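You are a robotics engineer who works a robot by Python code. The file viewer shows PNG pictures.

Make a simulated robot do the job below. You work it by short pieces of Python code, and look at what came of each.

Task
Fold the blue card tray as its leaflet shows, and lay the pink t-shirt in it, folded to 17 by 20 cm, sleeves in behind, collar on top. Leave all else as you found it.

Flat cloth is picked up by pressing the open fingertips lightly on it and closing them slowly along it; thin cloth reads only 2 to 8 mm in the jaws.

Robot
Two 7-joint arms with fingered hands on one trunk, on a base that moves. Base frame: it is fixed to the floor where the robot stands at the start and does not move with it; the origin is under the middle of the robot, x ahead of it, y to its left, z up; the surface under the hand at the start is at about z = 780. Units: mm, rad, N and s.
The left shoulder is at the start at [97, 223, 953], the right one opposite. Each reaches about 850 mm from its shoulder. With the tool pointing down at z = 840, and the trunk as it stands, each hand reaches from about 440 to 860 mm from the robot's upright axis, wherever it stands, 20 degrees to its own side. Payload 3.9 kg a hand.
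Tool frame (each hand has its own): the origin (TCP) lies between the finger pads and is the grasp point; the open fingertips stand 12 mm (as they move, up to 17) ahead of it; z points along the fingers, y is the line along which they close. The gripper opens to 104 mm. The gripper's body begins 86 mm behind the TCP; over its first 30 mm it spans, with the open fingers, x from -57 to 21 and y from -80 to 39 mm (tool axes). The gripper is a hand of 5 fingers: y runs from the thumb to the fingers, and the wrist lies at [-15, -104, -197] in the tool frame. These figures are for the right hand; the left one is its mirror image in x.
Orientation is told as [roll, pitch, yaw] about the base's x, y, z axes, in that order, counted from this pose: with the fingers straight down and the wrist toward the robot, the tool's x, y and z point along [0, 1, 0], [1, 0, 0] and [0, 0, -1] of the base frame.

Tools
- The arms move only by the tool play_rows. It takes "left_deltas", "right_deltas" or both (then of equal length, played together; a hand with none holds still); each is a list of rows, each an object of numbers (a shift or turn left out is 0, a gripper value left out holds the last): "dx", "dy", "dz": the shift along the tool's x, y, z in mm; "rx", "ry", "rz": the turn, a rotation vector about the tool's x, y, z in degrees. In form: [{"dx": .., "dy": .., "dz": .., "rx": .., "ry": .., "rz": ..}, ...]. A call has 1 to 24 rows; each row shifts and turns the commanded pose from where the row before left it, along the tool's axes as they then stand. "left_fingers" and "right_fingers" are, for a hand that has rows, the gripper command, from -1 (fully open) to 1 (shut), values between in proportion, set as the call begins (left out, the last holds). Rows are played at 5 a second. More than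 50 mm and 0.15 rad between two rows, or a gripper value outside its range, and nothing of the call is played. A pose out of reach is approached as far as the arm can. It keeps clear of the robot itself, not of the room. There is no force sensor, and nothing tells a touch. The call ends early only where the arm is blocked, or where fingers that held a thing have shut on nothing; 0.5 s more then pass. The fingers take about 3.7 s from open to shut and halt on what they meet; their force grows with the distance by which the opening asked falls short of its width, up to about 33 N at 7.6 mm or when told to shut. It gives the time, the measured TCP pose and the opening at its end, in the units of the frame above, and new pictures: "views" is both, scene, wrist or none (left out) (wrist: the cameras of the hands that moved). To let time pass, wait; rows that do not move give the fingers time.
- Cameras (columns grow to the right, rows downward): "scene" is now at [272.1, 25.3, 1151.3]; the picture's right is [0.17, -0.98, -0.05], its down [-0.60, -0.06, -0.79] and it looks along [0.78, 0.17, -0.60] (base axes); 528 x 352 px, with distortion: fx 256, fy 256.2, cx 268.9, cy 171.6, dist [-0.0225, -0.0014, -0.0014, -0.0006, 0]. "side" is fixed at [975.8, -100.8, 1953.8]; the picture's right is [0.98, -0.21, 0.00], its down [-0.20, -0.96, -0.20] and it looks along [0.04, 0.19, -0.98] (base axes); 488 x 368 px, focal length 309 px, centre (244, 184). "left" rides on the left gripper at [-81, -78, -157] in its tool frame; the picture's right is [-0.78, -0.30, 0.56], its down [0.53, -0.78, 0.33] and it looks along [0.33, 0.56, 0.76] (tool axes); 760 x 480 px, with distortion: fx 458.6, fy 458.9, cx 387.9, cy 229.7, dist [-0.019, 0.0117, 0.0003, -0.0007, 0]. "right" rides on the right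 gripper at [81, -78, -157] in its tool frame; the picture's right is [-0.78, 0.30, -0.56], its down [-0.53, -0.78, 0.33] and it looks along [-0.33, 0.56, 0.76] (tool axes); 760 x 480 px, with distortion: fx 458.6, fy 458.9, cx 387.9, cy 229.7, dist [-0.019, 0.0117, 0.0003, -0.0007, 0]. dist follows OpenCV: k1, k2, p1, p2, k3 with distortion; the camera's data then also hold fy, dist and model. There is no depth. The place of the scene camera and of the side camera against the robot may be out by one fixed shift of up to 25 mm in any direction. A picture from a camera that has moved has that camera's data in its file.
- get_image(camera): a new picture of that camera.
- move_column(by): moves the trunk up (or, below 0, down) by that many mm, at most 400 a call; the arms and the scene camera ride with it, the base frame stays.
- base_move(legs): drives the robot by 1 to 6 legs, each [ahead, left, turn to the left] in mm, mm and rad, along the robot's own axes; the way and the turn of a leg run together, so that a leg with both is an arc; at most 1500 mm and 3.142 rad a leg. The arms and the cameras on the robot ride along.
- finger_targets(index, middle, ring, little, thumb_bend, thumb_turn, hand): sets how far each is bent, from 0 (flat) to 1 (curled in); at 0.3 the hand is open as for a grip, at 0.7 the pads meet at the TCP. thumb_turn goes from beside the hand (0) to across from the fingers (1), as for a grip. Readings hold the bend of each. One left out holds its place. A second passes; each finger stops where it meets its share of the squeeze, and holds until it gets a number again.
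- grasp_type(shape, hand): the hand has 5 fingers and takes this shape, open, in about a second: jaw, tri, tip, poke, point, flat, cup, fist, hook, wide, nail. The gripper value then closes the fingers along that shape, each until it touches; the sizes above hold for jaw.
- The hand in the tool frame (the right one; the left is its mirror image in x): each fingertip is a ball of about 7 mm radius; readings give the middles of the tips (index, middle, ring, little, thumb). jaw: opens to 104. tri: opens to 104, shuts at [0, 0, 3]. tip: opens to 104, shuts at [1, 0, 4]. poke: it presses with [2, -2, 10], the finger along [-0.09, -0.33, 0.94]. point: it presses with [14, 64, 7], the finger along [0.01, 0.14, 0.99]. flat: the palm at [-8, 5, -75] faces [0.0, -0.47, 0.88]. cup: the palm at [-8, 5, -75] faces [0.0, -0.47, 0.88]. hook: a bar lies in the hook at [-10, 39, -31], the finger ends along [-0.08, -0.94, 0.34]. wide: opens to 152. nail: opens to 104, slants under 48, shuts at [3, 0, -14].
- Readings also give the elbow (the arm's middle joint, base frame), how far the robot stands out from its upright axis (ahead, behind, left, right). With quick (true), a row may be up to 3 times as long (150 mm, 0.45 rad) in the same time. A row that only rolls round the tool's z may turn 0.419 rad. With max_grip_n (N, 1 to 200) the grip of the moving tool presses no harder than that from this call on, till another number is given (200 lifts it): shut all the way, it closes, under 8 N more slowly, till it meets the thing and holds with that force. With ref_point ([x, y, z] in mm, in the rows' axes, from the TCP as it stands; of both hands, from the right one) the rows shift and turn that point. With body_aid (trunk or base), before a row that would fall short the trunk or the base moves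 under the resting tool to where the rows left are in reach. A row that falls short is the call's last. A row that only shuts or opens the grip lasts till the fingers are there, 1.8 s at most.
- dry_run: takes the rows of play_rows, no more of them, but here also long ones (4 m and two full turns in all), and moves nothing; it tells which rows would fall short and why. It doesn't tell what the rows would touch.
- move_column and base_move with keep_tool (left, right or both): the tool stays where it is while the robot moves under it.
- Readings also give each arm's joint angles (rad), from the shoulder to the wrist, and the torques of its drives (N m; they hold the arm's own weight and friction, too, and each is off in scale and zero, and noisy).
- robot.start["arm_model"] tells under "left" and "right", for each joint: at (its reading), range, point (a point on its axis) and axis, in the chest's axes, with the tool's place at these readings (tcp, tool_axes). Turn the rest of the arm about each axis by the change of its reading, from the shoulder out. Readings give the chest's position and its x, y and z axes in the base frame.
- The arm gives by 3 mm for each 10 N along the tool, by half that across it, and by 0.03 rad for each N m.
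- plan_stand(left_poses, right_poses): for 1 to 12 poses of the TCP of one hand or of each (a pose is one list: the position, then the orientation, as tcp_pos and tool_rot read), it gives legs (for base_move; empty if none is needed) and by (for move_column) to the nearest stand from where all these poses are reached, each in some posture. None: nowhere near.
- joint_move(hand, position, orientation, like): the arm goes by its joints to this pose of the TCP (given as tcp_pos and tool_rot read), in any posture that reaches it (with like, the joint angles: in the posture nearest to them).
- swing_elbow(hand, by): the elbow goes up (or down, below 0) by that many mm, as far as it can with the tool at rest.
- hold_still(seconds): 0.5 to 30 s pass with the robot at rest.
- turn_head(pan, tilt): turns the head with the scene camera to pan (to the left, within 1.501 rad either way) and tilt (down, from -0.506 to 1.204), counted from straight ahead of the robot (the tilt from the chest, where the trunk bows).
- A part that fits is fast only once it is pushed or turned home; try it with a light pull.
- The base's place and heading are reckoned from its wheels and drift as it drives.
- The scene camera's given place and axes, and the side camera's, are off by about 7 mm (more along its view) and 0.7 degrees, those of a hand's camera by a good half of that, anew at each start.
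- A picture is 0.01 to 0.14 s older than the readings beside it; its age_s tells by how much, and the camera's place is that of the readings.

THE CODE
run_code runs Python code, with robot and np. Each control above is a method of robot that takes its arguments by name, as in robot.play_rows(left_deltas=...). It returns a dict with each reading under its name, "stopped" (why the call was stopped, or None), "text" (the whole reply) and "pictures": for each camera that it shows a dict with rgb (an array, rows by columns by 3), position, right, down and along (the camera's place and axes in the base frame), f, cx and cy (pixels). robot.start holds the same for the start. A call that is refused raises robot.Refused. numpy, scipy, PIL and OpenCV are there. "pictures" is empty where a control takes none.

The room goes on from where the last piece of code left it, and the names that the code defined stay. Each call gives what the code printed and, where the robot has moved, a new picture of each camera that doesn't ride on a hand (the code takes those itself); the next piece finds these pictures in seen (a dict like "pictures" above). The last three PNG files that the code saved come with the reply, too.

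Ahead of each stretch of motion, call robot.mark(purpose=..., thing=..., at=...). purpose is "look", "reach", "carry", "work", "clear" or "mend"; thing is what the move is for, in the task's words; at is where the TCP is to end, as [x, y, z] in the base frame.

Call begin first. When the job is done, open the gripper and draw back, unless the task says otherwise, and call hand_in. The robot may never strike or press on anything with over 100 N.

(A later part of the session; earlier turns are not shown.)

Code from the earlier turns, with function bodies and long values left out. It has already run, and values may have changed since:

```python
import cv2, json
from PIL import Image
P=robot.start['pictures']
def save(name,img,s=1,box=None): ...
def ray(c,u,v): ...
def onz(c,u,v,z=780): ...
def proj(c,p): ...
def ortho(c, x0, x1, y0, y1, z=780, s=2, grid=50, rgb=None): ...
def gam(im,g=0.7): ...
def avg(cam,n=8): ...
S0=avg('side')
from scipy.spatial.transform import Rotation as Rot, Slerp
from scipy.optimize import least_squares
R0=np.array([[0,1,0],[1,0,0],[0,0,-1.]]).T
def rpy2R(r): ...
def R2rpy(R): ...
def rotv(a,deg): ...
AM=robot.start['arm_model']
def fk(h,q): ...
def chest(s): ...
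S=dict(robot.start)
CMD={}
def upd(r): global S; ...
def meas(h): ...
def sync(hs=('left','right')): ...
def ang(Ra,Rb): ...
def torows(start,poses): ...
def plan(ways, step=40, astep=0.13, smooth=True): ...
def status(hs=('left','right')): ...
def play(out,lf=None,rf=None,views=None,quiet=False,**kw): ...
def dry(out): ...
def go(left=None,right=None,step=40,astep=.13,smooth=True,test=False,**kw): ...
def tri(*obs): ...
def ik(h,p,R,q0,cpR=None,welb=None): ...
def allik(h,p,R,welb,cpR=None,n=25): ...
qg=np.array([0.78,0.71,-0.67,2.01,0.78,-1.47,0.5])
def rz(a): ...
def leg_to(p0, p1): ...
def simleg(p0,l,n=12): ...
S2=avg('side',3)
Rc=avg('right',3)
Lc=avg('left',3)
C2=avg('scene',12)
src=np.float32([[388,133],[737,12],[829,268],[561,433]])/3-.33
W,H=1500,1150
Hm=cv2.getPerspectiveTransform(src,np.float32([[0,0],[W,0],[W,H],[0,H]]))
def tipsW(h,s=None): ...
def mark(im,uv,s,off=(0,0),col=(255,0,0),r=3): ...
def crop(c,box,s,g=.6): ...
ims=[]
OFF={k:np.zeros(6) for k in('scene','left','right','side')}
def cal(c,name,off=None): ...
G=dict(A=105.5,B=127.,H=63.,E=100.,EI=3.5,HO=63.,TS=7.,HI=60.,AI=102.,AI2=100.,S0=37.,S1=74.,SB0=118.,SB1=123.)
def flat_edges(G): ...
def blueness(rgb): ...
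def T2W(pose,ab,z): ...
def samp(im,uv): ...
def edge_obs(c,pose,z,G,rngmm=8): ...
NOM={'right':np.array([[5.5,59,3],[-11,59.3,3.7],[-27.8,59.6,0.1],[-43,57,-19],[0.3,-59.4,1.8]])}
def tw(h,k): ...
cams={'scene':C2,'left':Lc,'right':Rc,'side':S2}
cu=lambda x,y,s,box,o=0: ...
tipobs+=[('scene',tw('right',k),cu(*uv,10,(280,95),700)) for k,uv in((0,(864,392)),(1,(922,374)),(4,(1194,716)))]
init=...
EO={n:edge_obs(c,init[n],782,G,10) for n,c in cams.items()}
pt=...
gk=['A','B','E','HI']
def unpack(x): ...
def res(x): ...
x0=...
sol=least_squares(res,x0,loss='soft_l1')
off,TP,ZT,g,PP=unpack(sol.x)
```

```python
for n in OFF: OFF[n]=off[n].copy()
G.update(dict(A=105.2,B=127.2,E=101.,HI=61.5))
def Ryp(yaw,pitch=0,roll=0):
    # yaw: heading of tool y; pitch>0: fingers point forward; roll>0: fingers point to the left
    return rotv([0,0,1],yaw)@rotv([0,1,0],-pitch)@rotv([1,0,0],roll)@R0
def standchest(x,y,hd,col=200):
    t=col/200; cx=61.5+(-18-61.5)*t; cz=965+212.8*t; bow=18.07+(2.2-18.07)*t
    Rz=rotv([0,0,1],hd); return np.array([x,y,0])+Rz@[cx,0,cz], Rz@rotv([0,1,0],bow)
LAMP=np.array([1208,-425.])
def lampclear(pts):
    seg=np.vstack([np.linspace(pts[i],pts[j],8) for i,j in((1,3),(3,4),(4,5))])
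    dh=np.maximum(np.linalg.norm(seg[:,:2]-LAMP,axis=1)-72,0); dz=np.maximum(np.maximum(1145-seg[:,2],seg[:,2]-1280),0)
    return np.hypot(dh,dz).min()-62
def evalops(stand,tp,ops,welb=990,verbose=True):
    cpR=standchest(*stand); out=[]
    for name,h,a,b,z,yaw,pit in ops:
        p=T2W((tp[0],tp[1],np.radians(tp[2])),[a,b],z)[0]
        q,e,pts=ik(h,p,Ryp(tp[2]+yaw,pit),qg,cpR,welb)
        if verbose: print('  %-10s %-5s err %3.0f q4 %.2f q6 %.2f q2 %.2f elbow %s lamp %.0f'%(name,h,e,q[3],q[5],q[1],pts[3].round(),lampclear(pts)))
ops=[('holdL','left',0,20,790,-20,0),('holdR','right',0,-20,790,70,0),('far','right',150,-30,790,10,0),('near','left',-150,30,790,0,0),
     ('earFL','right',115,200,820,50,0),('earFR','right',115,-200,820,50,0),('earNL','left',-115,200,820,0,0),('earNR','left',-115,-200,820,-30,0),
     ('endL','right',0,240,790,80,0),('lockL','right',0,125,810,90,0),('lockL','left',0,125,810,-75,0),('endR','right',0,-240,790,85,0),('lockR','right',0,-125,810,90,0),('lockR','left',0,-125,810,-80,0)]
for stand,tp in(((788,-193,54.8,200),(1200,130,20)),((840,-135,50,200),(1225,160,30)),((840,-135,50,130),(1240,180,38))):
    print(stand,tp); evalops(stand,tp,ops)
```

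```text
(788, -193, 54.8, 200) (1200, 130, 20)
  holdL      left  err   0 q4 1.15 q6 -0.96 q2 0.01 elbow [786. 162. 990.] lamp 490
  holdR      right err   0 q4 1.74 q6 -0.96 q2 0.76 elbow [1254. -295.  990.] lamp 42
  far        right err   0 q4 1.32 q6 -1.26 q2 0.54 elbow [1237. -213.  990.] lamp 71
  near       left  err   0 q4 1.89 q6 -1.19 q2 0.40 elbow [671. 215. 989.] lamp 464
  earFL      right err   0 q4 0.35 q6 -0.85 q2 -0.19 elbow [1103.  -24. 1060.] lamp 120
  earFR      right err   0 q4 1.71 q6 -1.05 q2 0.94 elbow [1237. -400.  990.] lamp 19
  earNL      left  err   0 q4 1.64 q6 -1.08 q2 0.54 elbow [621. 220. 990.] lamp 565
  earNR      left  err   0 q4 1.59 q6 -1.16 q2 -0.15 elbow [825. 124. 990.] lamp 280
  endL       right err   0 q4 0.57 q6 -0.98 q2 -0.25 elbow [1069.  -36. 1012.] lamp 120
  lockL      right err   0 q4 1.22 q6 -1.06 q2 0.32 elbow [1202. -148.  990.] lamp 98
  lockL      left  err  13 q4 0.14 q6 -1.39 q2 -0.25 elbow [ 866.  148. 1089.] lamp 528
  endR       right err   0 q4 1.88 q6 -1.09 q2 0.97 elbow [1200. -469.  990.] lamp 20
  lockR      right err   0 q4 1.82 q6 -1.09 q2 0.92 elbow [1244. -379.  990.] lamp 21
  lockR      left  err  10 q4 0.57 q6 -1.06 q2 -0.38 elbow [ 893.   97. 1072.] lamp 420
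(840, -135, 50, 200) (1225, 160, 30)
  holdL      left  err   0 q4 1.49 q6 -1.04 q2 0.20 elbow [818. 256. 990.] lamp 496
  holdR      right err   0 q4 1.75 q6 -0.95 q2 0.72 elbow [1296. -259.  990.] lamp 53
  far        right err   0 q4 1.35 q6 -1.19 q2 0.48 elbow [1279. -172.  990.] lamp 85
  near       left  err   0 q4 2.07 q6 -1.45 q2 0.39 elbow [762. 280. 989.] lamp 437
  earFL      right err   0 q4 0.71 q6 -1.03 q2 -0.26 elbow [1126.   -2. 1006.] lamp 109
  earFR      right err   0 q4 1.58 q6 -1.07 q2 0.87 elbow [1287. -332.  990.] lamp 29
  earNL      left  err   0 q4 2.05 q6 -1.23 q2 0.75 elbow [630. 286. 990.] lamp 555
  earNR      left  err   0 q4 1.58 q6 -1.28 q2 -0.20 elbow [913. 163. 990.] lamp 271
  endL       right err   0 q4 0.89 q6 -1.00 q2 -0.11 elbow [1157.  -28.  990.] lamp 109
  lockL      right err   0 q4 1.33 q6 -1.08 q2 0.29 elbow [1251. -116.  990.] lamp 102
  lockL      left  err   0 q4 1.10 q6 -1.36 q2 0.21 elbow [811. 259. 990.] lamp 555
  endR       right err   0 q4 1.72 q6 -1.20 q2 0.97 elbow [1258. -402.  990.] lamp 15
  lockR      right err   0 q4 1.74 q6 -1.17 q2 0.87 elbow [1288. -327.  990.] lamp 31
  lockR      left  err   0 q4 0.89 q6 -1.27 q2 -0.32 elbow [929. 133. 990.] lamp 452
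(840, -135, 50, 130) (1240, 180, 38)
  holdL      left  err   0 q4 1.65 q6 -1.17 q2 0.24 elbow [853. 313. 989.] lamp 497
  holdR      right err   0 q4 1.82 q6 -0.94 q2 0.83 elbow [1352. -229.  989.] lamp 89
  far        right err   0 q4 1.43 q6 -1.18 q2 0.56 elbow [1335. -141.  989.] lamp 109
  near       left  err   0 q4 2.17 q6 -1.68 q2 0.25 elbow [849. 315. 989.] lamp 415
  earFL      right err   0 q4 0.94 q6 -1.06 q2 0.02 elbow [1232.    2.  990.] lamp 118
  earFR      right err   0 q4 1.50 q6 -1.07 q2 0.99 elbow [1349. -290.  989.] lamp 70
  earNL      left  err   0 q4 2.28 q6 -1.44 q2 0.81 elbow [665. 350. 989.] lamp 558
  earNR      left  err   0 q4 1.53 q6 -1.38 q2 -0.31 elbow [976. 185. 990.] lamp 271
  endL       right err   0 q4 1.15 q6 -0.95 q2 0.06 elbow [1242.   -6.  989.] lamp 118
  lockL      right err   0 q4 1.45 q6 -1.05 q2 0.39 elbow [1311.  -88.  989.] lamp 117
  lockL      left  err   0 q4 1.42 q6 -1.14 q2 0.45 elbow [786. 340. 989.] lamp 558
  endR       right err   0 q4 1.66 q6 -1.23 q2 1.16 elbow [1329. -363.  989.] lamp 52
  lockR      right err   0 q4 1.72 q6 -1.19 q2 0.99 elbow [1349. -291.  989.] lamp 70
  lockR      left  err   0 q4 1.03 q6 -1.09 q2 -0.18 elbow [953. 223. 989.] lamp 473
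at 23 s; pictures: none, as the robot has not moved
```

```python
for stand,tp in(((788,-193,54.8,100),(1225,170,35)),((825,-150,58,110),(1240,190,40)),((830,-140,62,140),(1240,195,42))):
    print(stand,tp); evalops(stand,tp,ops,welb=960)
C2=cal(C2,'scene'); S2=cal(S2,'side'); S0c=cal(S0,'side')
im=ortho(S0c,850,1600,-300,600,z=ZT,s=1.5,rgb=gam(S0['rgb']))
def outline(G):
    A,B,H,E,EI,HO,TS,HI=[G[k] for k in'A B H E EI HO TS HI'.split()]; b0=B-EI; L=B+HO+TS+HI
    q=[(A+H,0),(A+H,b0),(A+56,b0+74),(A+44,b0+E),(A+3,b0+E),(A,b0),(A,B+HO),(100,L),(0,L)]
    q=np.array(q); h=np.vstack([q,(q*[-1,1])[::-1]]); return np.vstack([h,(h*[1,-1])[::-1]])
for tp,col in(((1225,170,35),(255,0,0)),((1240,195,42),(0,255,0))):
    w=T2W((tp[0],tp[1],np.radians(tp[2])),outline(G),0); cv2.polylines(im,[np.c_[(600-w[:,1])*1.5,(1600-w[:,0])*1.5].astype(np.int32)],True,col,1)
Image.fromarray(im).save('a.png')
```

```text
(788, -193, 54.8, 100) (1225, 170, 35)
  holdL      left  err   0 q4 1.38 q6 -1.14 q2 0.08 elbow [814. 240. 959.] lamp 496
  holdR      right err   0 q4 1.75 q6 -1.04 q2 0.85 elbow [1315. -243.  959.] lamp 102
  far        right err   0 q4 1.33 q6 -1.25 q2 0.58 elbow [1293. -155.  959.] lamp 123
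  near       left  err   0 q4 2.03 q6 -1.57 q2 0.24 elbow [769. 266. 959.] lamp 425
  earFL      right err   0 q4 0.69 q6 -1.17 q2 -0.11 elbow [1147.    4.  961.] lamp 135
  earFR      right err   0 q4 1.45 q6 -1.17 q2 1.01 elbow [1316. -304.  960.] lamp 88
  earNL      left  err   0 q4 2.01 q6 -1.38 q2 0.66 elbow [633. 293. 960.] lamp 569
  earNR      left  err   0 q4 1.43 q6 -1.35 q2 -0.35 elbow [911. 136. 960.] lamp 269
  endL       right err   0 q4 0.98 q6 -1.07 q2 0.06 elbow [1186.  -21.  959.] lamp 135
  lockL      right err   0 q4 1.32 q6 -1.17 q2 0.40 elbow [1264. -101.  959.] lamp 132
  lockL      left  err   0 q4 0.96 q6 -1.40 q2 0.12 elbow [802. 248. 959.] lamp 569
  endR       right err   0 q4 1.64 q6 -1.29 q2 1.19 elbow [1298. -382.  960.] lamp 76
  lockR      right err   0 q4 1.67 q6 -1.27 q2 1.01 elbow [1316. -304.  959.] lamp 88
  lockR      left  err   4 q4 0.61 q6 -1.06 q2 -0.38 elbow [ 926.  142. 1025.] lamp 461
(825, -150, 58, 110) (1240, 190, 40)
  holdL      left  err   0 q4 1.46 q6 -1.20 q2 0.04 elbow [835. 270. 960.] lamp 503
  holdR      right err   0 q4 1.86 q6 -1.04 q2 0.95 elbow [1352. -216.  960.] lamp 116
  far        right err   0 q4 1.49 q6 -1.25 q2 0.70 elbow [1337. -127.  960.] lamp 134
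  near       left  err   0 q4 2.04 q6 -1.67 q2 0.12 elbow [812. 284. 959.] lamp 415
  earFL      right err   0 q4 1.06 q6 -1.16 q2 0.17 elbow [1238.   16.  960.] lamp 138
  earFR      right err   0 q4 1.50 q6 -1.18 q2 1.06 elbow [1349. -265.  960.] lamp 104
  earNL      left  err   0 q4 2.14 q6 -1.49 q2 0.61 elbow [656. 320. 960.] lamp 566
  earNR      left  err  17 q4 1.45 q6 -1.24 q2 -0.38 elbow [937. 182. 996.] lamp 296
  endL       right err   0 q4 1.27 q6 -1.05 q2 0.22 elbow [1250.    6.  959.] lamp 138
  lockL      right err   0 q4 1.52 q6 -1.16 q2 0.53 elbow [1314.  -74.  959.] lamp 138
  lockL      left  err   0 q4 1.19 q6 -1.29 q2 0.19 elbow [790. 294. 959.] lamp 566
  endR       right err   0 q4 1.65 q6 -1.35 q2 1.19 elbow [1329. -340.  960.] lamp 85
  lockR      right err   0 q4 1.74 q6 -1.30 q2 1.08 elbow [1348. -271.  960.] lamp 102
  lockR      left  err   5 q4 0.74 q6 -0.98 q2 -0.38 elbow [ 941.  187. 1026.] lamp 483
(830, -140, 62, 140) (1240, 195, 42)
  holdL      left  err   0 q4 1.34 q6 -1.17 q2 -0.07 elbow [827. 238. 960.] lamp 504
  holdR      right err   0 q4 1.85 q6 -1.06 q2 0.96 elbow [1342. -211.  960.] lamp 114
  far        right err   0 q4 1.50 q6 -1.23 q2 0.73 elbow [1328. -120.  960.] lamp 134
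  near       left  err   0 q4 1.94 q6 -1.63 q2 0.05 elbow [795. 258. 959.] lamp 411
  earFL      right err   0 q4 1.11 q6 -1.16 q2 0.22 elbow [1233.   20.  960.] lamp 139
  earFR      right err   0 q4 1.47 q6 -1.22 q2 1.00 elbow [1339. -244.  960.] lamp 104
  earNL      left  err   0 q4 2.06 q6 -1.47 q2 0.51 elbow [648. 293. 960.] lamp 565
  earNR      left  err  35 q4 1.42 q6 -1.16 q2 -0.38 elbow [905. 173. 984.] lamp 315
  endL       right err   0 q4 1.31 q6 -1.06 q2 0.28 elbow [1247.    8.  960.] lamp 139
  lockL      right err   0 q4 1.55 q6 -1.18 q2 0.58 elbow [1307.  -71.  960.] lamp 139
  lockL      left  err   0 q4 1.08 q6 -1.35 q2 0.04 elbow [794. 258. 960.] lamp 565
  endR       right err   0 q4 1.60 q6 -1.41 q2 1.09 elbow [1320. -317.  960.] lamp 82
  lockR      right err   0 q4 1.72 q6 -1.35 q2 1.04 elbow [1337. -257.  960.] lamp 100
  lockR      left  err  26 q4 0.80 q6 -0.86 q2 -0.38 elbow [ 914.  190. 1035.] lamp 486
at 23 s; pictures: a.png
```

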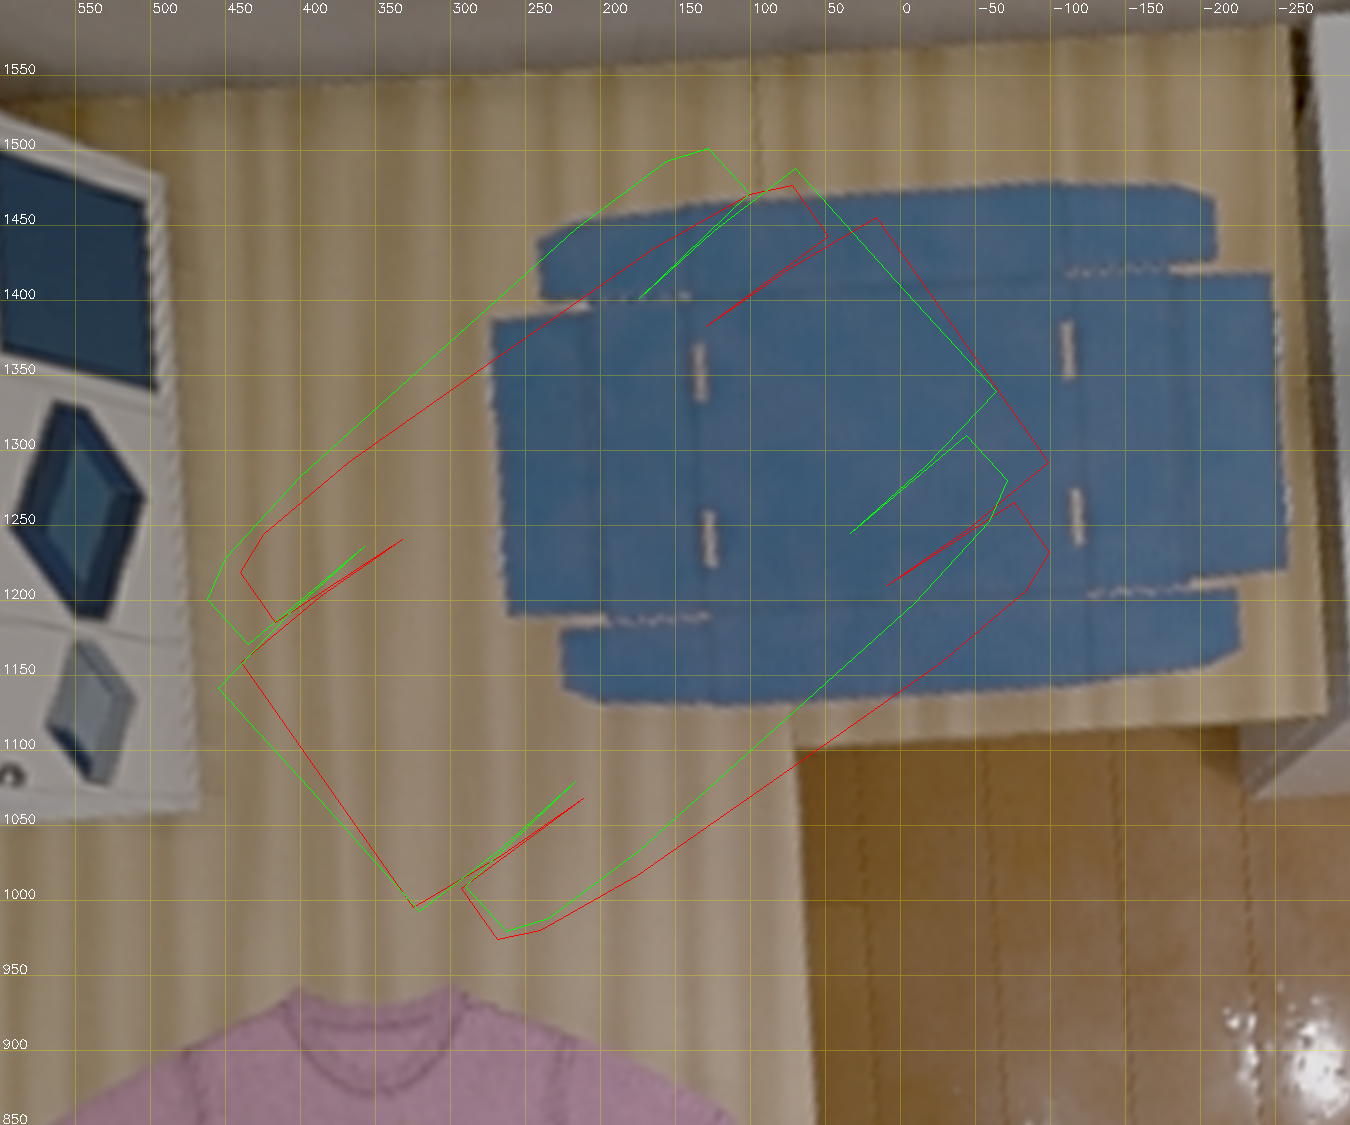

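```python
def jac(h,q):
    p,R,pts,ax=fk(h,q); J=np.vstack([np.cross(ax,p-pts).T/1000,ax.T]); return p,R,pts,J
def simpath(h,q,poses,cpR=None,sub=2,W=None):
    cp,cR=cpR if cpR is not None else chest(S); q=np.array(q,float); out=[]; rg=np.array(AM[h]['range'])
    for pw,Rw in poses:
        pl=cR.T@(pw-cp); Rl=cR.T@Rw
        for it in range(6):
            p,R,pts,J=jac(h,q); e=np.r_[(pl-p)/1000,Rot.from_matrix(Rl@R.T).as_rotvec()]
            q=np.clip(q+J.T@np.linalg.solve(J@J.T+1e-4*np.eye(6),e),rg[:,0],rg[:,1])
        p,R,pts,J=jac(h,q); out.append((q.copy(),pts@cR.T+cp,np.linalg.norm(pl-p)))
    return out
cpR=(np.array([-17.9,2.9,1177.9]),np.array([[0.9993,-0.0001,-0.038],[0.0,1.0,-0.0025],[0.038,0.0024,0.9993]]).T)
for h,q,p0,p1,y in(('right',[1.922,0.073,-1.574,1.148,-1.866,1.414,-2.046],[592.8,46.6,1128.6],[430,-150,940],.35),('left',[-0.34,1.569,0.939,1.894,1.545,-1.487,0.323],[392.2,461.4,1144.1],[430,190,940],-.35)):
    ps=[(np.array(p0)+(np.array(p1)-np.array(p0))*t,rpy2R([0,0,y*t])) for t in np.linspace(0,1,20)]
    o=simpath(h,q,ps,cpR)[-1]; print(h,np.round(o[0],2).tolist(),o[1][3])
c100=standchest(788,-193,54.8,100)
for h,tg in(('right',([1290,30,790],Ryp(70))),('left',([1050,250,850],Ryp(30)))):
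    p0,Rr0=meas(h); o=simpath(h,S[h+'_joint angles'],[(p0,Rr0)]*2,c100)[-1]; print(h,'after column',o[1][3],np.round(o[0],2).tolist())
    ps=plan({h:[tg]},20)[h]; o=simpath(h,o[0],ps,c100)[-1]; print('   ',o[1][3],np.round(o[0],2).tolist(),lampclear(o[1]))
print(tri((C2,1310/3,997/3),(S2,895/3,870/3)))
```

```text
right [1.65, 0.95, -1.77, 2.21, -2.22, 1.07, -2.05] [ 225.6 -478.1 1182.2]
left [-1.01, 2.21, 0.79, 2.21, 0.95, -0.75, 1.2] [ 204.5  479.3 1267.4]
right after column [1294.7 -205.6  924.2] [1.12, 0.67, -0.53, 2.15, 0.96, -1.81, 0.58]
    [1275.3 -363.   898.8] [0.54, 1.0, -0.36, 2.13, 0.87, -1.31, 0.43] 103.38983673672513
left after column [611.8 277.8 925.3] [1.12, 0.67, -0.54, 2.15, 0.95, -1.81, 0.59]
    [697.7 252.8 887.9] [1.09, 0.39, -0.83, 1.95, 0.66, -1.65, 0.61] 559.0672464952999
(array([1127.7, -300.9,  787.2]), array([1.2, 1.2]))
at 23 s; pictures: none, as the robot has not moved
```

```python
print(tri((cal(P['right'],'right'),460+1215/7-.5,945/7-.5),(S0c,895/3,870/3)), tri((cal(P['right'],'right'),460+1020/7-.5,975/7-.5),(S0c,888/3,856/3)))
def boxd(p,lo,hi): return np.linalg.norm(np.maximum(np.maximum(np.array(lo)-p,p-np.array(hi)),0),axis=1)
def roomclear(pts):
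    seg=np.vstack([np.linspace(pts[i],pts[j],8) for i,j in((1,3),(3,4),(4,5))])
    d=dict(lamp=lampclear(pts),drawer=boxd(seg,[1115,-1200,0],[1600,-285,822]).min()-72,books=boxd(seg,[1150,-800,0],[1500,-500,935]).min()-72,
           desk=min(boxd(seg,[480,55,750],[1560,720,780]).min(),boxd(seg,[1100,-280,750],[1580,80,780]).min())-72,
           pole=boxd(seg,[1430,-500,800],[1540,-400,1150]).min()-72)
    lf=np.array([[x,462+150*t,782+265*t] for x in np.linspace(1058,1485,12) for t in np.linspace(0,1,8)])
    d['leaflet']=np.linalg.norm(seg[:,None]-lf[None],axis=2).min()-65
    return d
def check(out,verbose=True):
    ok=True
    for h,ps in out.items():
        o=simpath(h,S[h+'_joint angles'],ps); rg=np.array(AM[h]['range'])
        cl=[roomclear(x[1]) for x in o]; mn={k:int(min(c[k] for c in cl)) for k in cl[0]}; k=min(mn,key=mn.get)
        Q=np.array([x[0] for x in o]); mar=np.minimum(Q-rg[:,0],rg[:,1]-Q).min(0); E=np.array([x[1][3] for x in o])
        if verbose: print(' check',h,len(ps),'rows; least clearance',k,mn[k],'| limit j%d %.2f'%(mar.argmin()+1,mar.min()),'| err %.0f'%max(x[2] for x in o),'| elbow z %.0f..%.0f end'%(E[:,2].min(),E[:,2].max()),E[-1].round())
        if mn[k]<12 or max(x[2] for x in o)>4: ok=False
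    return ok
def go(left=None,right=None,step=40,astep=.13,smooth=True,test=False,force=False,**kw):
    w={}
    if left: w['left']=left
    if right: w['right']=right
    out=plan(w,step,astep,smooth); ok=check(out,verbose=test or not kw.get('quiet'))
    if test: return dry(out)
    if not ok and not force: check(out); raise RuntimeError('check failed')
    return play(out,**kw)
robot.mark(purpose='reach',thing='blue card tray',at=[1207,100,930])
r=upd(robot.move_column(by=-90,keep_tool='both')); sync(); status(); print(S['chest position'],S['trunk travel left (down, up)'])
r=upd(robot.swing_elbow(hand='right',by=65)); sync(); status(['right'])
```

```text
(array([1119.3, -303.3,  813.5]), array([9.4, 9.4])) (array([1121. , -290.1,  777.6]), array([7.3, 7.3]))
left tcp [929.5 295.6 931.3] rpy [ 0.1  0.  34.9] err [0. 0. 0.] 0.0deg w 103.8 elbow [600.0, 265.0, 938.0] q [1.05, 0.68, -0.57, 2.12, 0.93, -1.75, 0.57]
right tcp [1206.8  100.   931.4] rpy [ 0.   0.1 75.1] err [0. 0. 0.] 0.0deg w 103.8 elbow [1289.0, -220.0, 938.0] q [1.05, 0.68, -0.56, 2.13, 0.93, -1.76, 0.57]
[797.0, -187.8, 1086.4] [-202.0, 189.0]
right tcp [1207.1  100.2  930.6] rpy [ 0.   0.2 75.1] err [0. 0. 0.] 0.0deg w 103.8 elbow [1317.0, -250.0, 1000.0] q [1.27, 0.86, -0.88, 2.12, 1.07, -1.54, 0.71]
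at 26 s; pictures: scene, side
```

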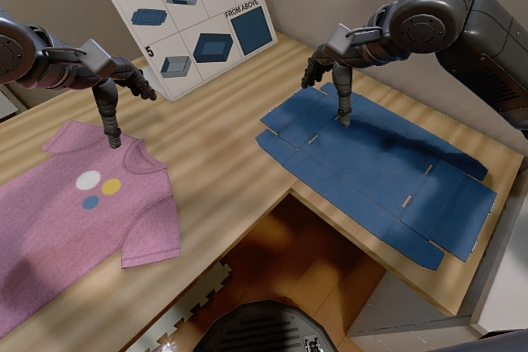

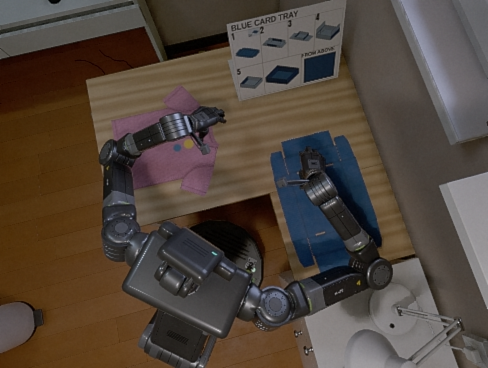

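```python
TP=np.array(TP); PHI=lambda:np.degrees(TP[2])
def tp(a,b,z): return T2W(TP,[a,b],ZT+z)[0]
def toT(p):
    p=np.atleast_2d(p); return np.c_[(p[:,:2]-TP[:2])@rz(TP[2]),p[:,2]-ZT]
gv=lambda w: float(np.clip(1-w/52,-1,1))
OBS=[]
def snap(*names,n=3):
    out=[cal(avg(k,n),k) for k in names]
    for k,c in zip(names,out): c['name']=k; c['S']=dict(S)
    return out if len(out)>1 else out[0]
robot.mark(purpose='reach',thing='blue card tray',at=tp(-30,180,30).tolist())
upd(robot.grasp_type(shape='nail',hand='left'))
L=[(tp(-120,215,100),Ryp(15)),(tp(-30,180,32),Ryp(5))]; Rr=[(tp(-35,20,90),Ryp(65)),(tp(0,-20,32),Ryp(55))]
go(left=L,right=Rr,test=True)
go(left=L,right=Rr,step=25,lf=gv(44),rf=gv(16))
print(S['left_fingertips'],S['left_bend'],S['right_fingertips'],S['right_bend'])
Lc,Rc,C3=snap('left','right','scene')
save('a.png',gam(Lc['rgb'],.55),2); save('b.png',gam(Rc['rgb'],.55),2); save('c.png',gam(C3['rgb']),3)
```

```text
check left 10 rows; least clearance desk 84 | limit j2 0.25 | err 0 | elbow z 937..950 end [861. 171. 950.]
 check right 10 rows; least clearance lamp 40 | limit j4 0.29 | err 0 | elbow z 997..1014 end [1302. -406. 1014.]
dry: every row is in reach
left fingertips at the last pose, as now bent (base frame): [[1321.0, 191.0, 810.0], [1258.0, 194.0, 854.0], [1253.0, 210.0, 862.0], [1251.0, 222.0, 868.0], [1204.0, 180.0, 810.0]]
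right fingertips at the last pose, as now bent (base frame): [[1334.0, 39.0, 808.0], [1348.0, 30.0, 807.0], [1362.0, 20.0, 811.0], [1373.0, 10.0, 830.0], [1272.0, -60.0, 809.0]]
 check left 16 rows; least clearance desk 84 | limit j2 0.24 | err 0 | elbow z 937..950 end [861. 171. 950.]
 check right 16 rows; least clearance lamp 40 | limit j4 0.29 | err 0 | elbow z 997..1014 end [1302. -406. 1014.]
left tcp [1263.4  185.5  811.6] rpy [-0.2  0.1  4.9] err [-0.  -0.3 -0.1] 0.2deg w 43.8 elbow [855.0, 189.0, 969.0] q [1.32, -0.11, -1.14, 1.03, 0.91, -1.1, 0.15]
right tcp [1305.5  -12.3  811.2] rpy [ 0.3  0.  55. ] err [ 0.1 -0.3 -0.5] 0.3deg w 16.5 elbow [1300.0, -407.0, 1019.0] q [0.85, 1.33, -0.89, 2.22, 0.83, -1.13, 0.94]
[[-1.1, 28.3, -13.2], [9.3, -3.0, -46.2], [24.9, -6.9, -56.1], [36.2, -7.9, -62.2], [-1.2, -30.3, -14.8]] [0.63, 0.93, 0.95, 0.96, 0.4, 1.0] [[5.7, 15.2, 3.4], [-11.0, 15.0, 4.0], [-27.4, 16.7, 0.5], [-42.4, 18.5, -12.7], [-0.3, -16.0, 2.5]] [0.64, 0.64, 0.64, 0.64, 0.64, 1.0]
at 31 s; pictures: scene, side, a.png, b.png, c.png
```

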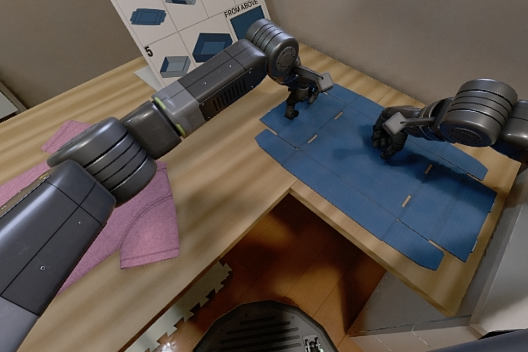

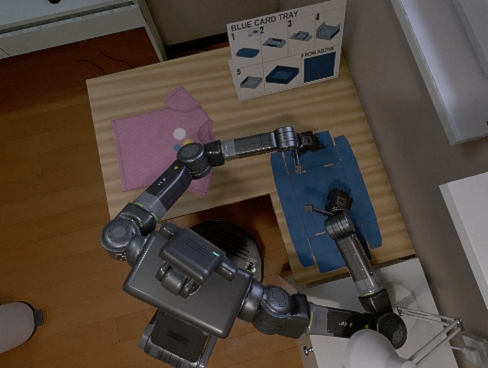

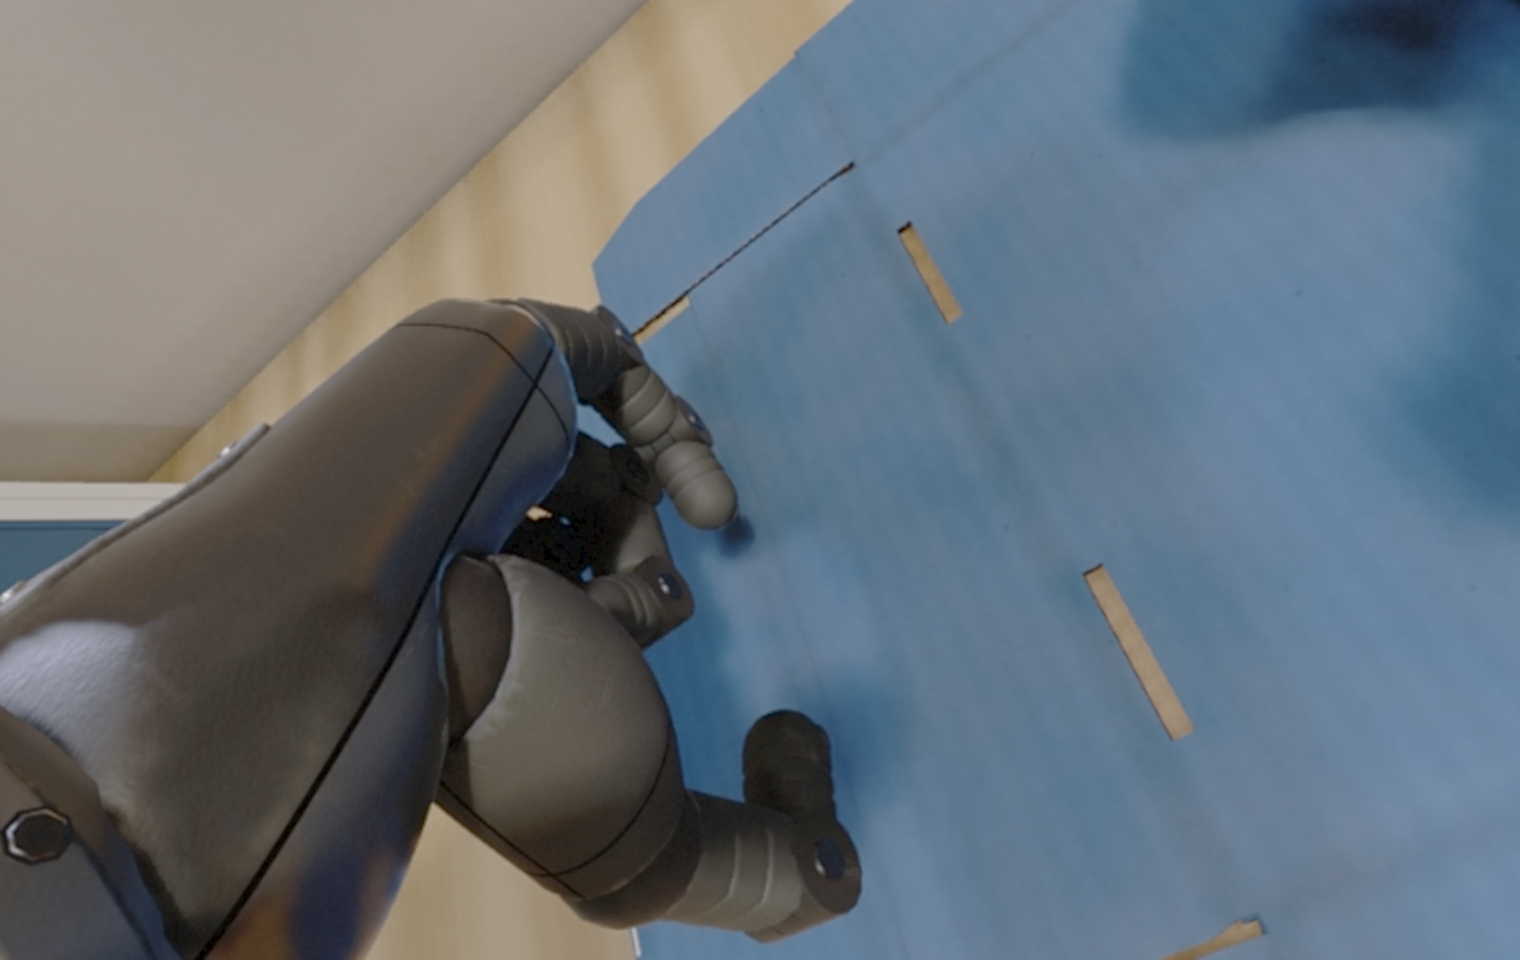

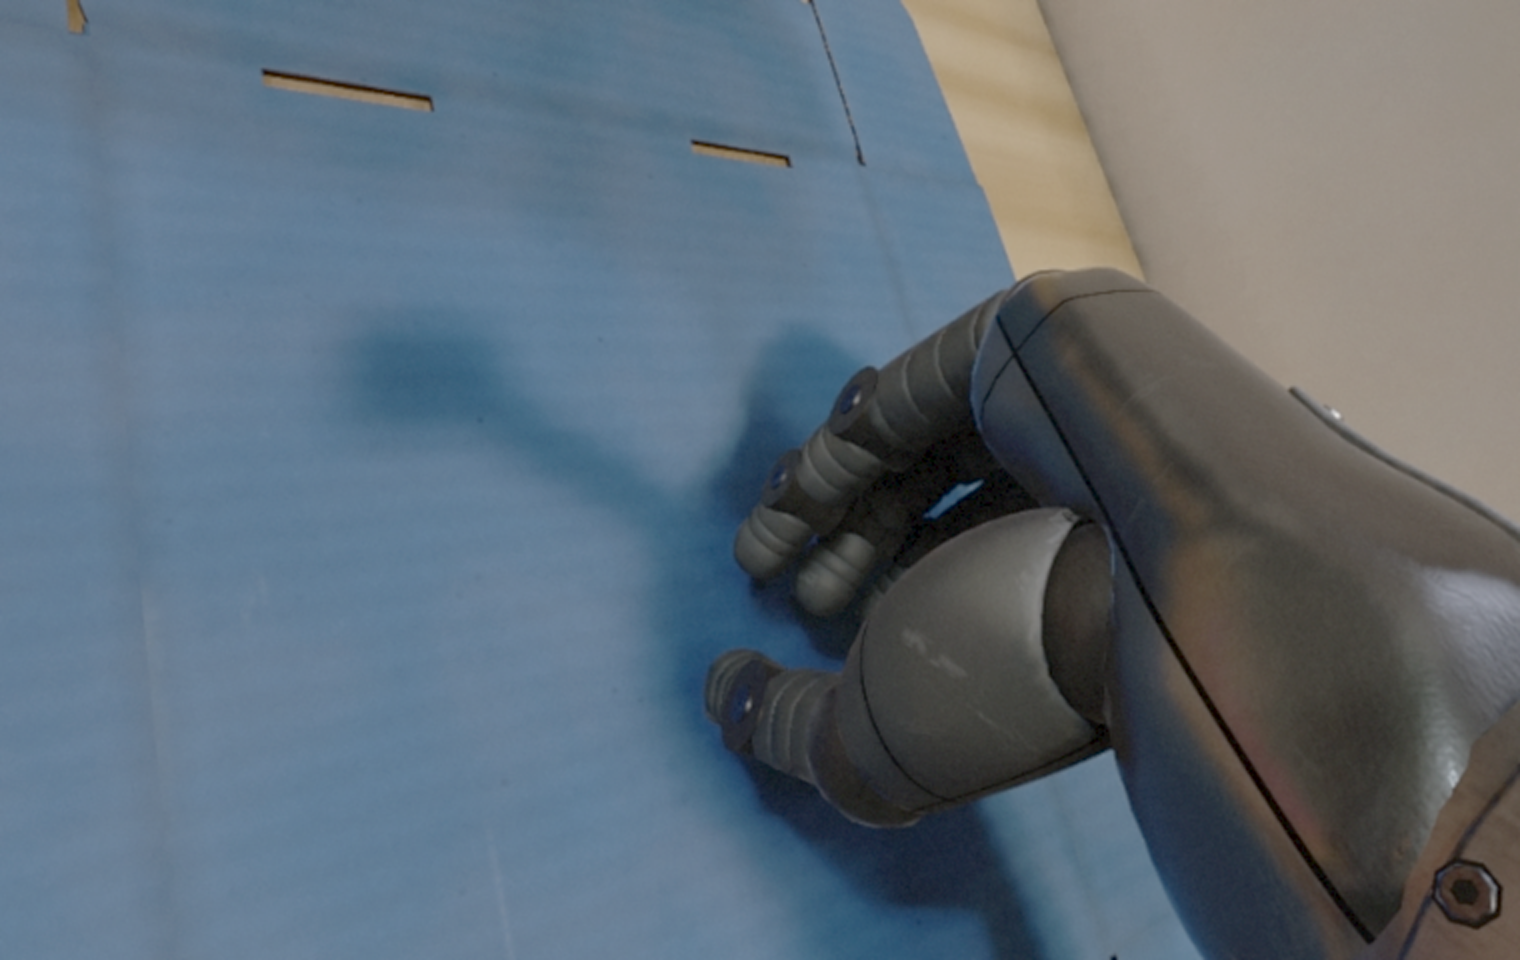

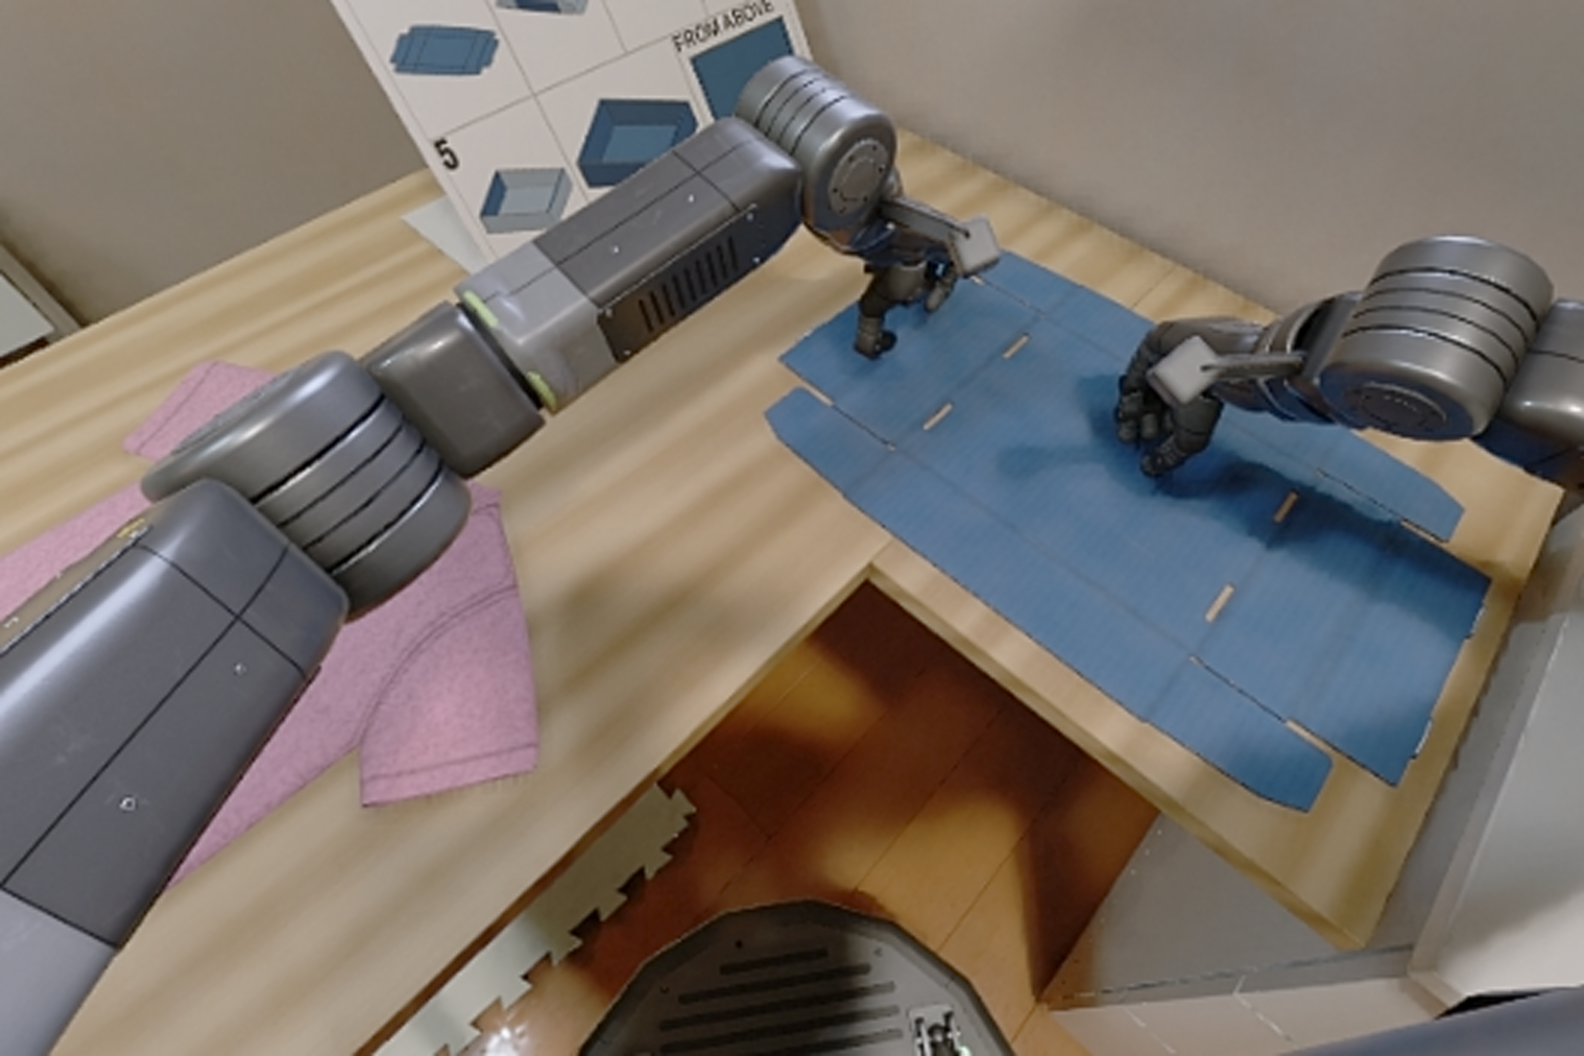

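```python
def tau(h): return np.array(S[h+'_joint torques'])
def force(h,t0):
    cp,cR=chest(S); p,R,pts,J=jac(h,S[h+'_joint angles']); f=np.linalg.lstsq(J[:3].T,-(tau(h)-t0),rcond=None)[0]; return cR@f
def dz(h,z): p=CMD[h][0].copy(); p[2]=z; return (p,None)
robot.mark(purpose='reach',thing='blue card tray',at=[*CMD['right'][0][:2],790])
go(left=[dz('left',786),dz('left',779)],right=[dz('right',800),dz('right',795)],step=[14,7],quiet=True)
t0={h:tau(h) for h in CMD}; status()
done={'left':False,'right':False}
for i in range(6):
    w={h:[dz(h,CMD[h][0][2]-2)] for h in CMD if not done[h]}
    if not w: break
    go(**w,quiet=True)
    for h in w:
        e=meas(h)[0]-CMD[h][0]; print(h,'cmd z',CMD[h][0][2].round(1),'err',e,'F',force(h,t0[h]),'tips z',tipsW(h)[[0,1,4],2])
        if e[2]>1.3: done[h]=True
```

```text
left tcp [1263.2  184.5  779.5] rpy [-0.3  0.   4.9] err [-0.2 -1.3  0.5] 0.3deg w 43.8 elbow [852.0, 194.0, 971.0] q [1.34, -0.09, -1.29, 1.0, 0.99, -0.98, 0.18]
right tcp [1306.   -12.6  795.4] rpy [ 0.3  0.  55. ] err [ 0.6 -0.6  0.4] 0.3deg w 16.8 elbow [1299.0, -407.0, 1015.0] q [0.82, 1.32, -0.91, 2.2, 0.78, -1.1, 0.95]
left cmd z 777.0 err [-0.5 -0.5  0. ] F [-3.8 -1.   1.6] tips z [790.2 823.2 791.8]
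right cmd z 793.0 err [ 0.5 -0.5  2.2] F [-0.5 -2.9  4.6] tips z [791.9 791.2 792.7]
left cmd z 775.0 err [-0.6 -0.5  1.4] F [-5.5 -2.4  3.7] tips z [790.2 822.6 791.2]
at 34 s; pictures: scene, side
```

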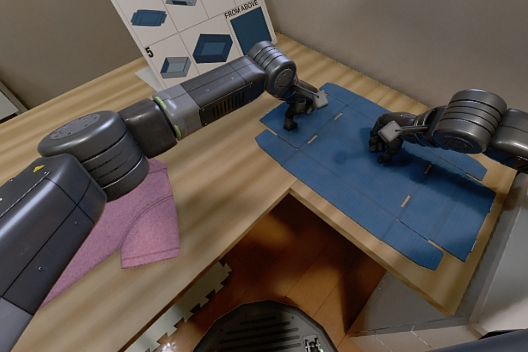

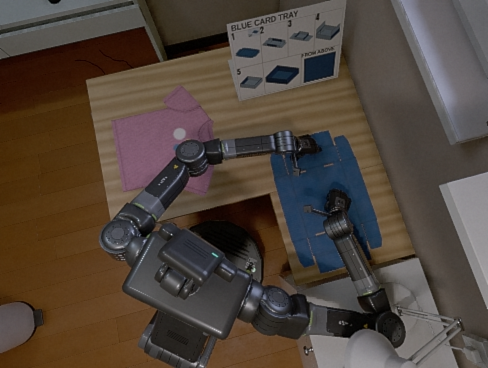

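```python
views=[('scene',cams['scene'],EO['scene']),('left',cams['left'],EO['left']),('right',cams['right'],EO['right']),('side',cams['side'],EO['side'])]
for n,c in(('left',Lc),('right',Rc),('scene',C3)):
    o=edge_obs(c,TP,ZT,G,7); views.append((n,c,o)); print(n,len(o))
slots=[(4,1,1,(929.7/2,273.5/2)),(4,-1,1,(1138/2,652.5/2)),(5,1,1,(741.5/2,154/2)),(5,-1,1,(347/2,91/2)),(2,-1,1,(469/1.5,491/1.5)),
       (6,1,1,(1016/3,347/3)),(6,-1,1,(937/3,416/3)),(6,1,-1,(1286/3,506/3)),(6,-1,-1,(1219/3,603/3))]
def tw2(c,h,k): s=c['S']; return tipsW(h,s)[k]
tip2=[(4,tw2(Lc,'left',0),(708/2,497/2)),(4,tw2(Lc,'left',4),(786/2,752/2)),(5,tw2(Rc,'right',0),(763/2,552/2)),(5,tw2(Rc,'right',1),(825/2,588/2))]
names=list(cams)
def res(x):
    off,pose,z,g,PP=unpack(x[:-2]); sa,sb=x[-2:]; cc=[cal(c,n,off[n]) for n,c,o in views]; r=[]; ed=flat_edges(g); c0=dict(zip(names,cc))
    for c,(n,_,ob) in zip(cc,views):
        if not ob: continue
        a=proj(c,T2W(pose,np.array([ed[k][0] for k,t,u in ob]),z))[0]; b=proj(c,T2W(pose,np.array([ed[k][1] for k,t,u in ob]),z))[0]
        m=proj(c,T2W(pose,np.array([ed[k][0]*(1-t)+ed[k][1]*t for k,t,u in ob]),z))[0]
        u=np.array([o[2] for o in ob]); d=b-a; d/=np.linalg.norm(d,axis=1)[:,None]; r.append((d[:,0]*(u-m)[:,1]-d[:,1]*(u-m)[:,0])/(1. if n in('scene','side') else 2))
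    for n,p,uv in tipobs: r.append((proj(c0[n],p)[0][0]-uv)/(.8 if n=='scene' else (1.5 if uv[1]<400 else 5)))
    for i,p,uv in tip2: r.append((proj(cc[i],p)[0][0]-uv)/3)
    for i,a,b,uv in slots: r.append((proj(cc[i],T2W(pose,[a*sa,b*sb],z))[0][0]-(np.array(uv)-.5))/(.5 if i==6 else 1))
    for P3,(k,o) in zip(PP,pt.items()):
        for n,uv in o.items(): r.append((proj(c0[n],P3)[0][0]-(np.array(uv)-.3))/(.6 if n=='scene' else 1))
        r.append([(P3[2]-z-1)/4])
    for n in cams: r.append(off[n]/({'scene':[15]*3+[.5]*3,'side':[15]*3+[1]*3}.get(n,[2.2]*3+[.25]*3)))
    r.append([(z-783)/1.]); r.append([(g['B']-127)/2,(g['A']-105.5)/2])
    return np.concatenate(r)
sol2=least_squares(res,np.r_[sol.x,55.5,120.5],loss='soft_l1'); off,TPn,zc,g,PP=unpack(sol2.x[:-2])
for n in off: print(n,np.round(off[n],2).tolist())
print(TPn[:2],np.degrees(TPn[2]),zc,{k:round(float(g[k]),1) for k in gk},sol2.x[-2:],np.sqrt(np.mean(sol2.fun**2)))
```

```text
left 13
right 12
scene 91
scene [-4.64, 26.16, -3.89, 0.41, 0.06, -0.06]
left [1.29, -0.72, -3.6, 0.12, 0.07, 0.17]
right [0.32, 2.59, -0.12, -0.12, -0.45, 0.11]
side [-2.52, 5.49, 1.62, -0.3, -0.43, -0.63]
[1300.7    6.9] 3.4420954912968793 782.666696067269 {'A': 103.7, 'B': 126.6, 'E': 101.0, 'HI': 61.8} [ 55.4 121.5] 0.3240103663660277
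at 34 s; pictures: none, as the robot has not moved
```

```python
for n in OFF: OFF[n]=off[n].copy()
G.update(A=104.,B=126.6,E=101.,HI=61.8); TP=np.array(TPn); ZT=781.4; TH=1.5
def rigid_path(hs,TP0,TP1,n):
    out={h:[] for h in hs}
    for i in range(1,n+1):
        t=i/n; t=t*t*(3-2*t); T=TP0+(TP1-TP0)*t
        for h in hs:
            p,R=CMD[h]; q=p.copy(); q[:2]=T[:2]+rz(T[2]-TP0[2])@(p[:2]-TP0[:2]); out[h].append((q,rotv([0,0,1],np.degrees(T[2]-TP0[2]))@R))
    return out
TP1=np.array([1206,146,np.radians(29)])
CMD_save=dict(CMD)
out=rigid_path(['left','right'],TP,TP1,16)
out['left']=[(p-[0,0,.7],R) for p,R in out['left']]
print(check(out)); dry(out)
robot.mark(purpose='carry',thing='blue card tray',at=out['right'][-1][0].tolist())
play(out)
def fitflat(c,pose,rng=12):
    pose=np.array(pose,float)
    for rr in(rng,6):
        ob=edge_obs(c,pose,ZT+TH,G,rr); ed=flat_edges(G); Wp=np.array([onz(c,*o[2],ZT+TH)[:2] for o in ob]); a=np.array([ed[o[0]][0] for o in ob]); b=np.array([ed[o[0]][1] for o in ob]); d=(b-a)/np.linalg.norm(b-a,axis=1)[:,None]
        def f(x): l=(Wp-x[:2])@rz(x[2])-a; return d[:,0]*l[:,1]-d[:,1]*l[:,0]
        s=least_squares(f,pose,loss='soft_l1'); pose=s.x
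    print('fit',len(ob),pose[:2],'%.2f deg'%np.degrees(pose[2]),'rms %.2f'%np.sqrt(np.mean(s.fun**2))); return pose
C4,S4=snap('scene','side'); save('a.png',gam(C4['rgb']),3)
try: TPa=fitflat(C4,TP1); TPb=fitflat(S4,TP1)
except Exception as e: print(e)
```

```text
check left 16 rows; least clearance desk 110 | limit j2 0.32 | err 0 | elbow z 966..979 end [695. 269. 966.]
 check right 16 rows; least clearance lamp 43 | limit j4 0.33 | err 0 | elbow z 944..1007 end [1301. -262.  944.]
True
dry: every row is in reach
left fingertips at the last pose, as now bent (base frame): [[1119.0, 304.0, 788.0], [1088.0, 297.0, 821.0], [1076.0, 309.0, 830.0], [1069.0, 319.0, 836.0], [1069.0, 275.0, 789.0]]
right fingertips at the last pose, as now bent (base frame): [[1215.0, 147.0, 789.0], [1232.0, 144.0, 789.0], [1248.0, 142.0, 793.0], [1263.0, 142.0, 805.0], [1216.0, 116.0, 790.0]]
left tcp [1094.3  291.1  774.5] rpy [ 0.1 -0.2 30.5] err [-0.9 -0.2  0.2] 0.2deg w 43.8 elbow [693.0, 276.0, 971.0] q [1.31, 0.46, -1.37, 1.61, 0.78, -1.11, 0.78]
right tcp [1218.3  130.9  795.2] rpy [-0.1  0.  80.6] err [-0.2 -0.1  2.2] 0.1deg w 17.0 elbow [1301.0, -263.0, 948.0] q [1.04, 0.84, -1.02, 1.96, 0.86, -1.19, 0.55]
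axis 1 is out of bounds for array of dimension 1
at 38 s; pictures: scene, side, a.png
```

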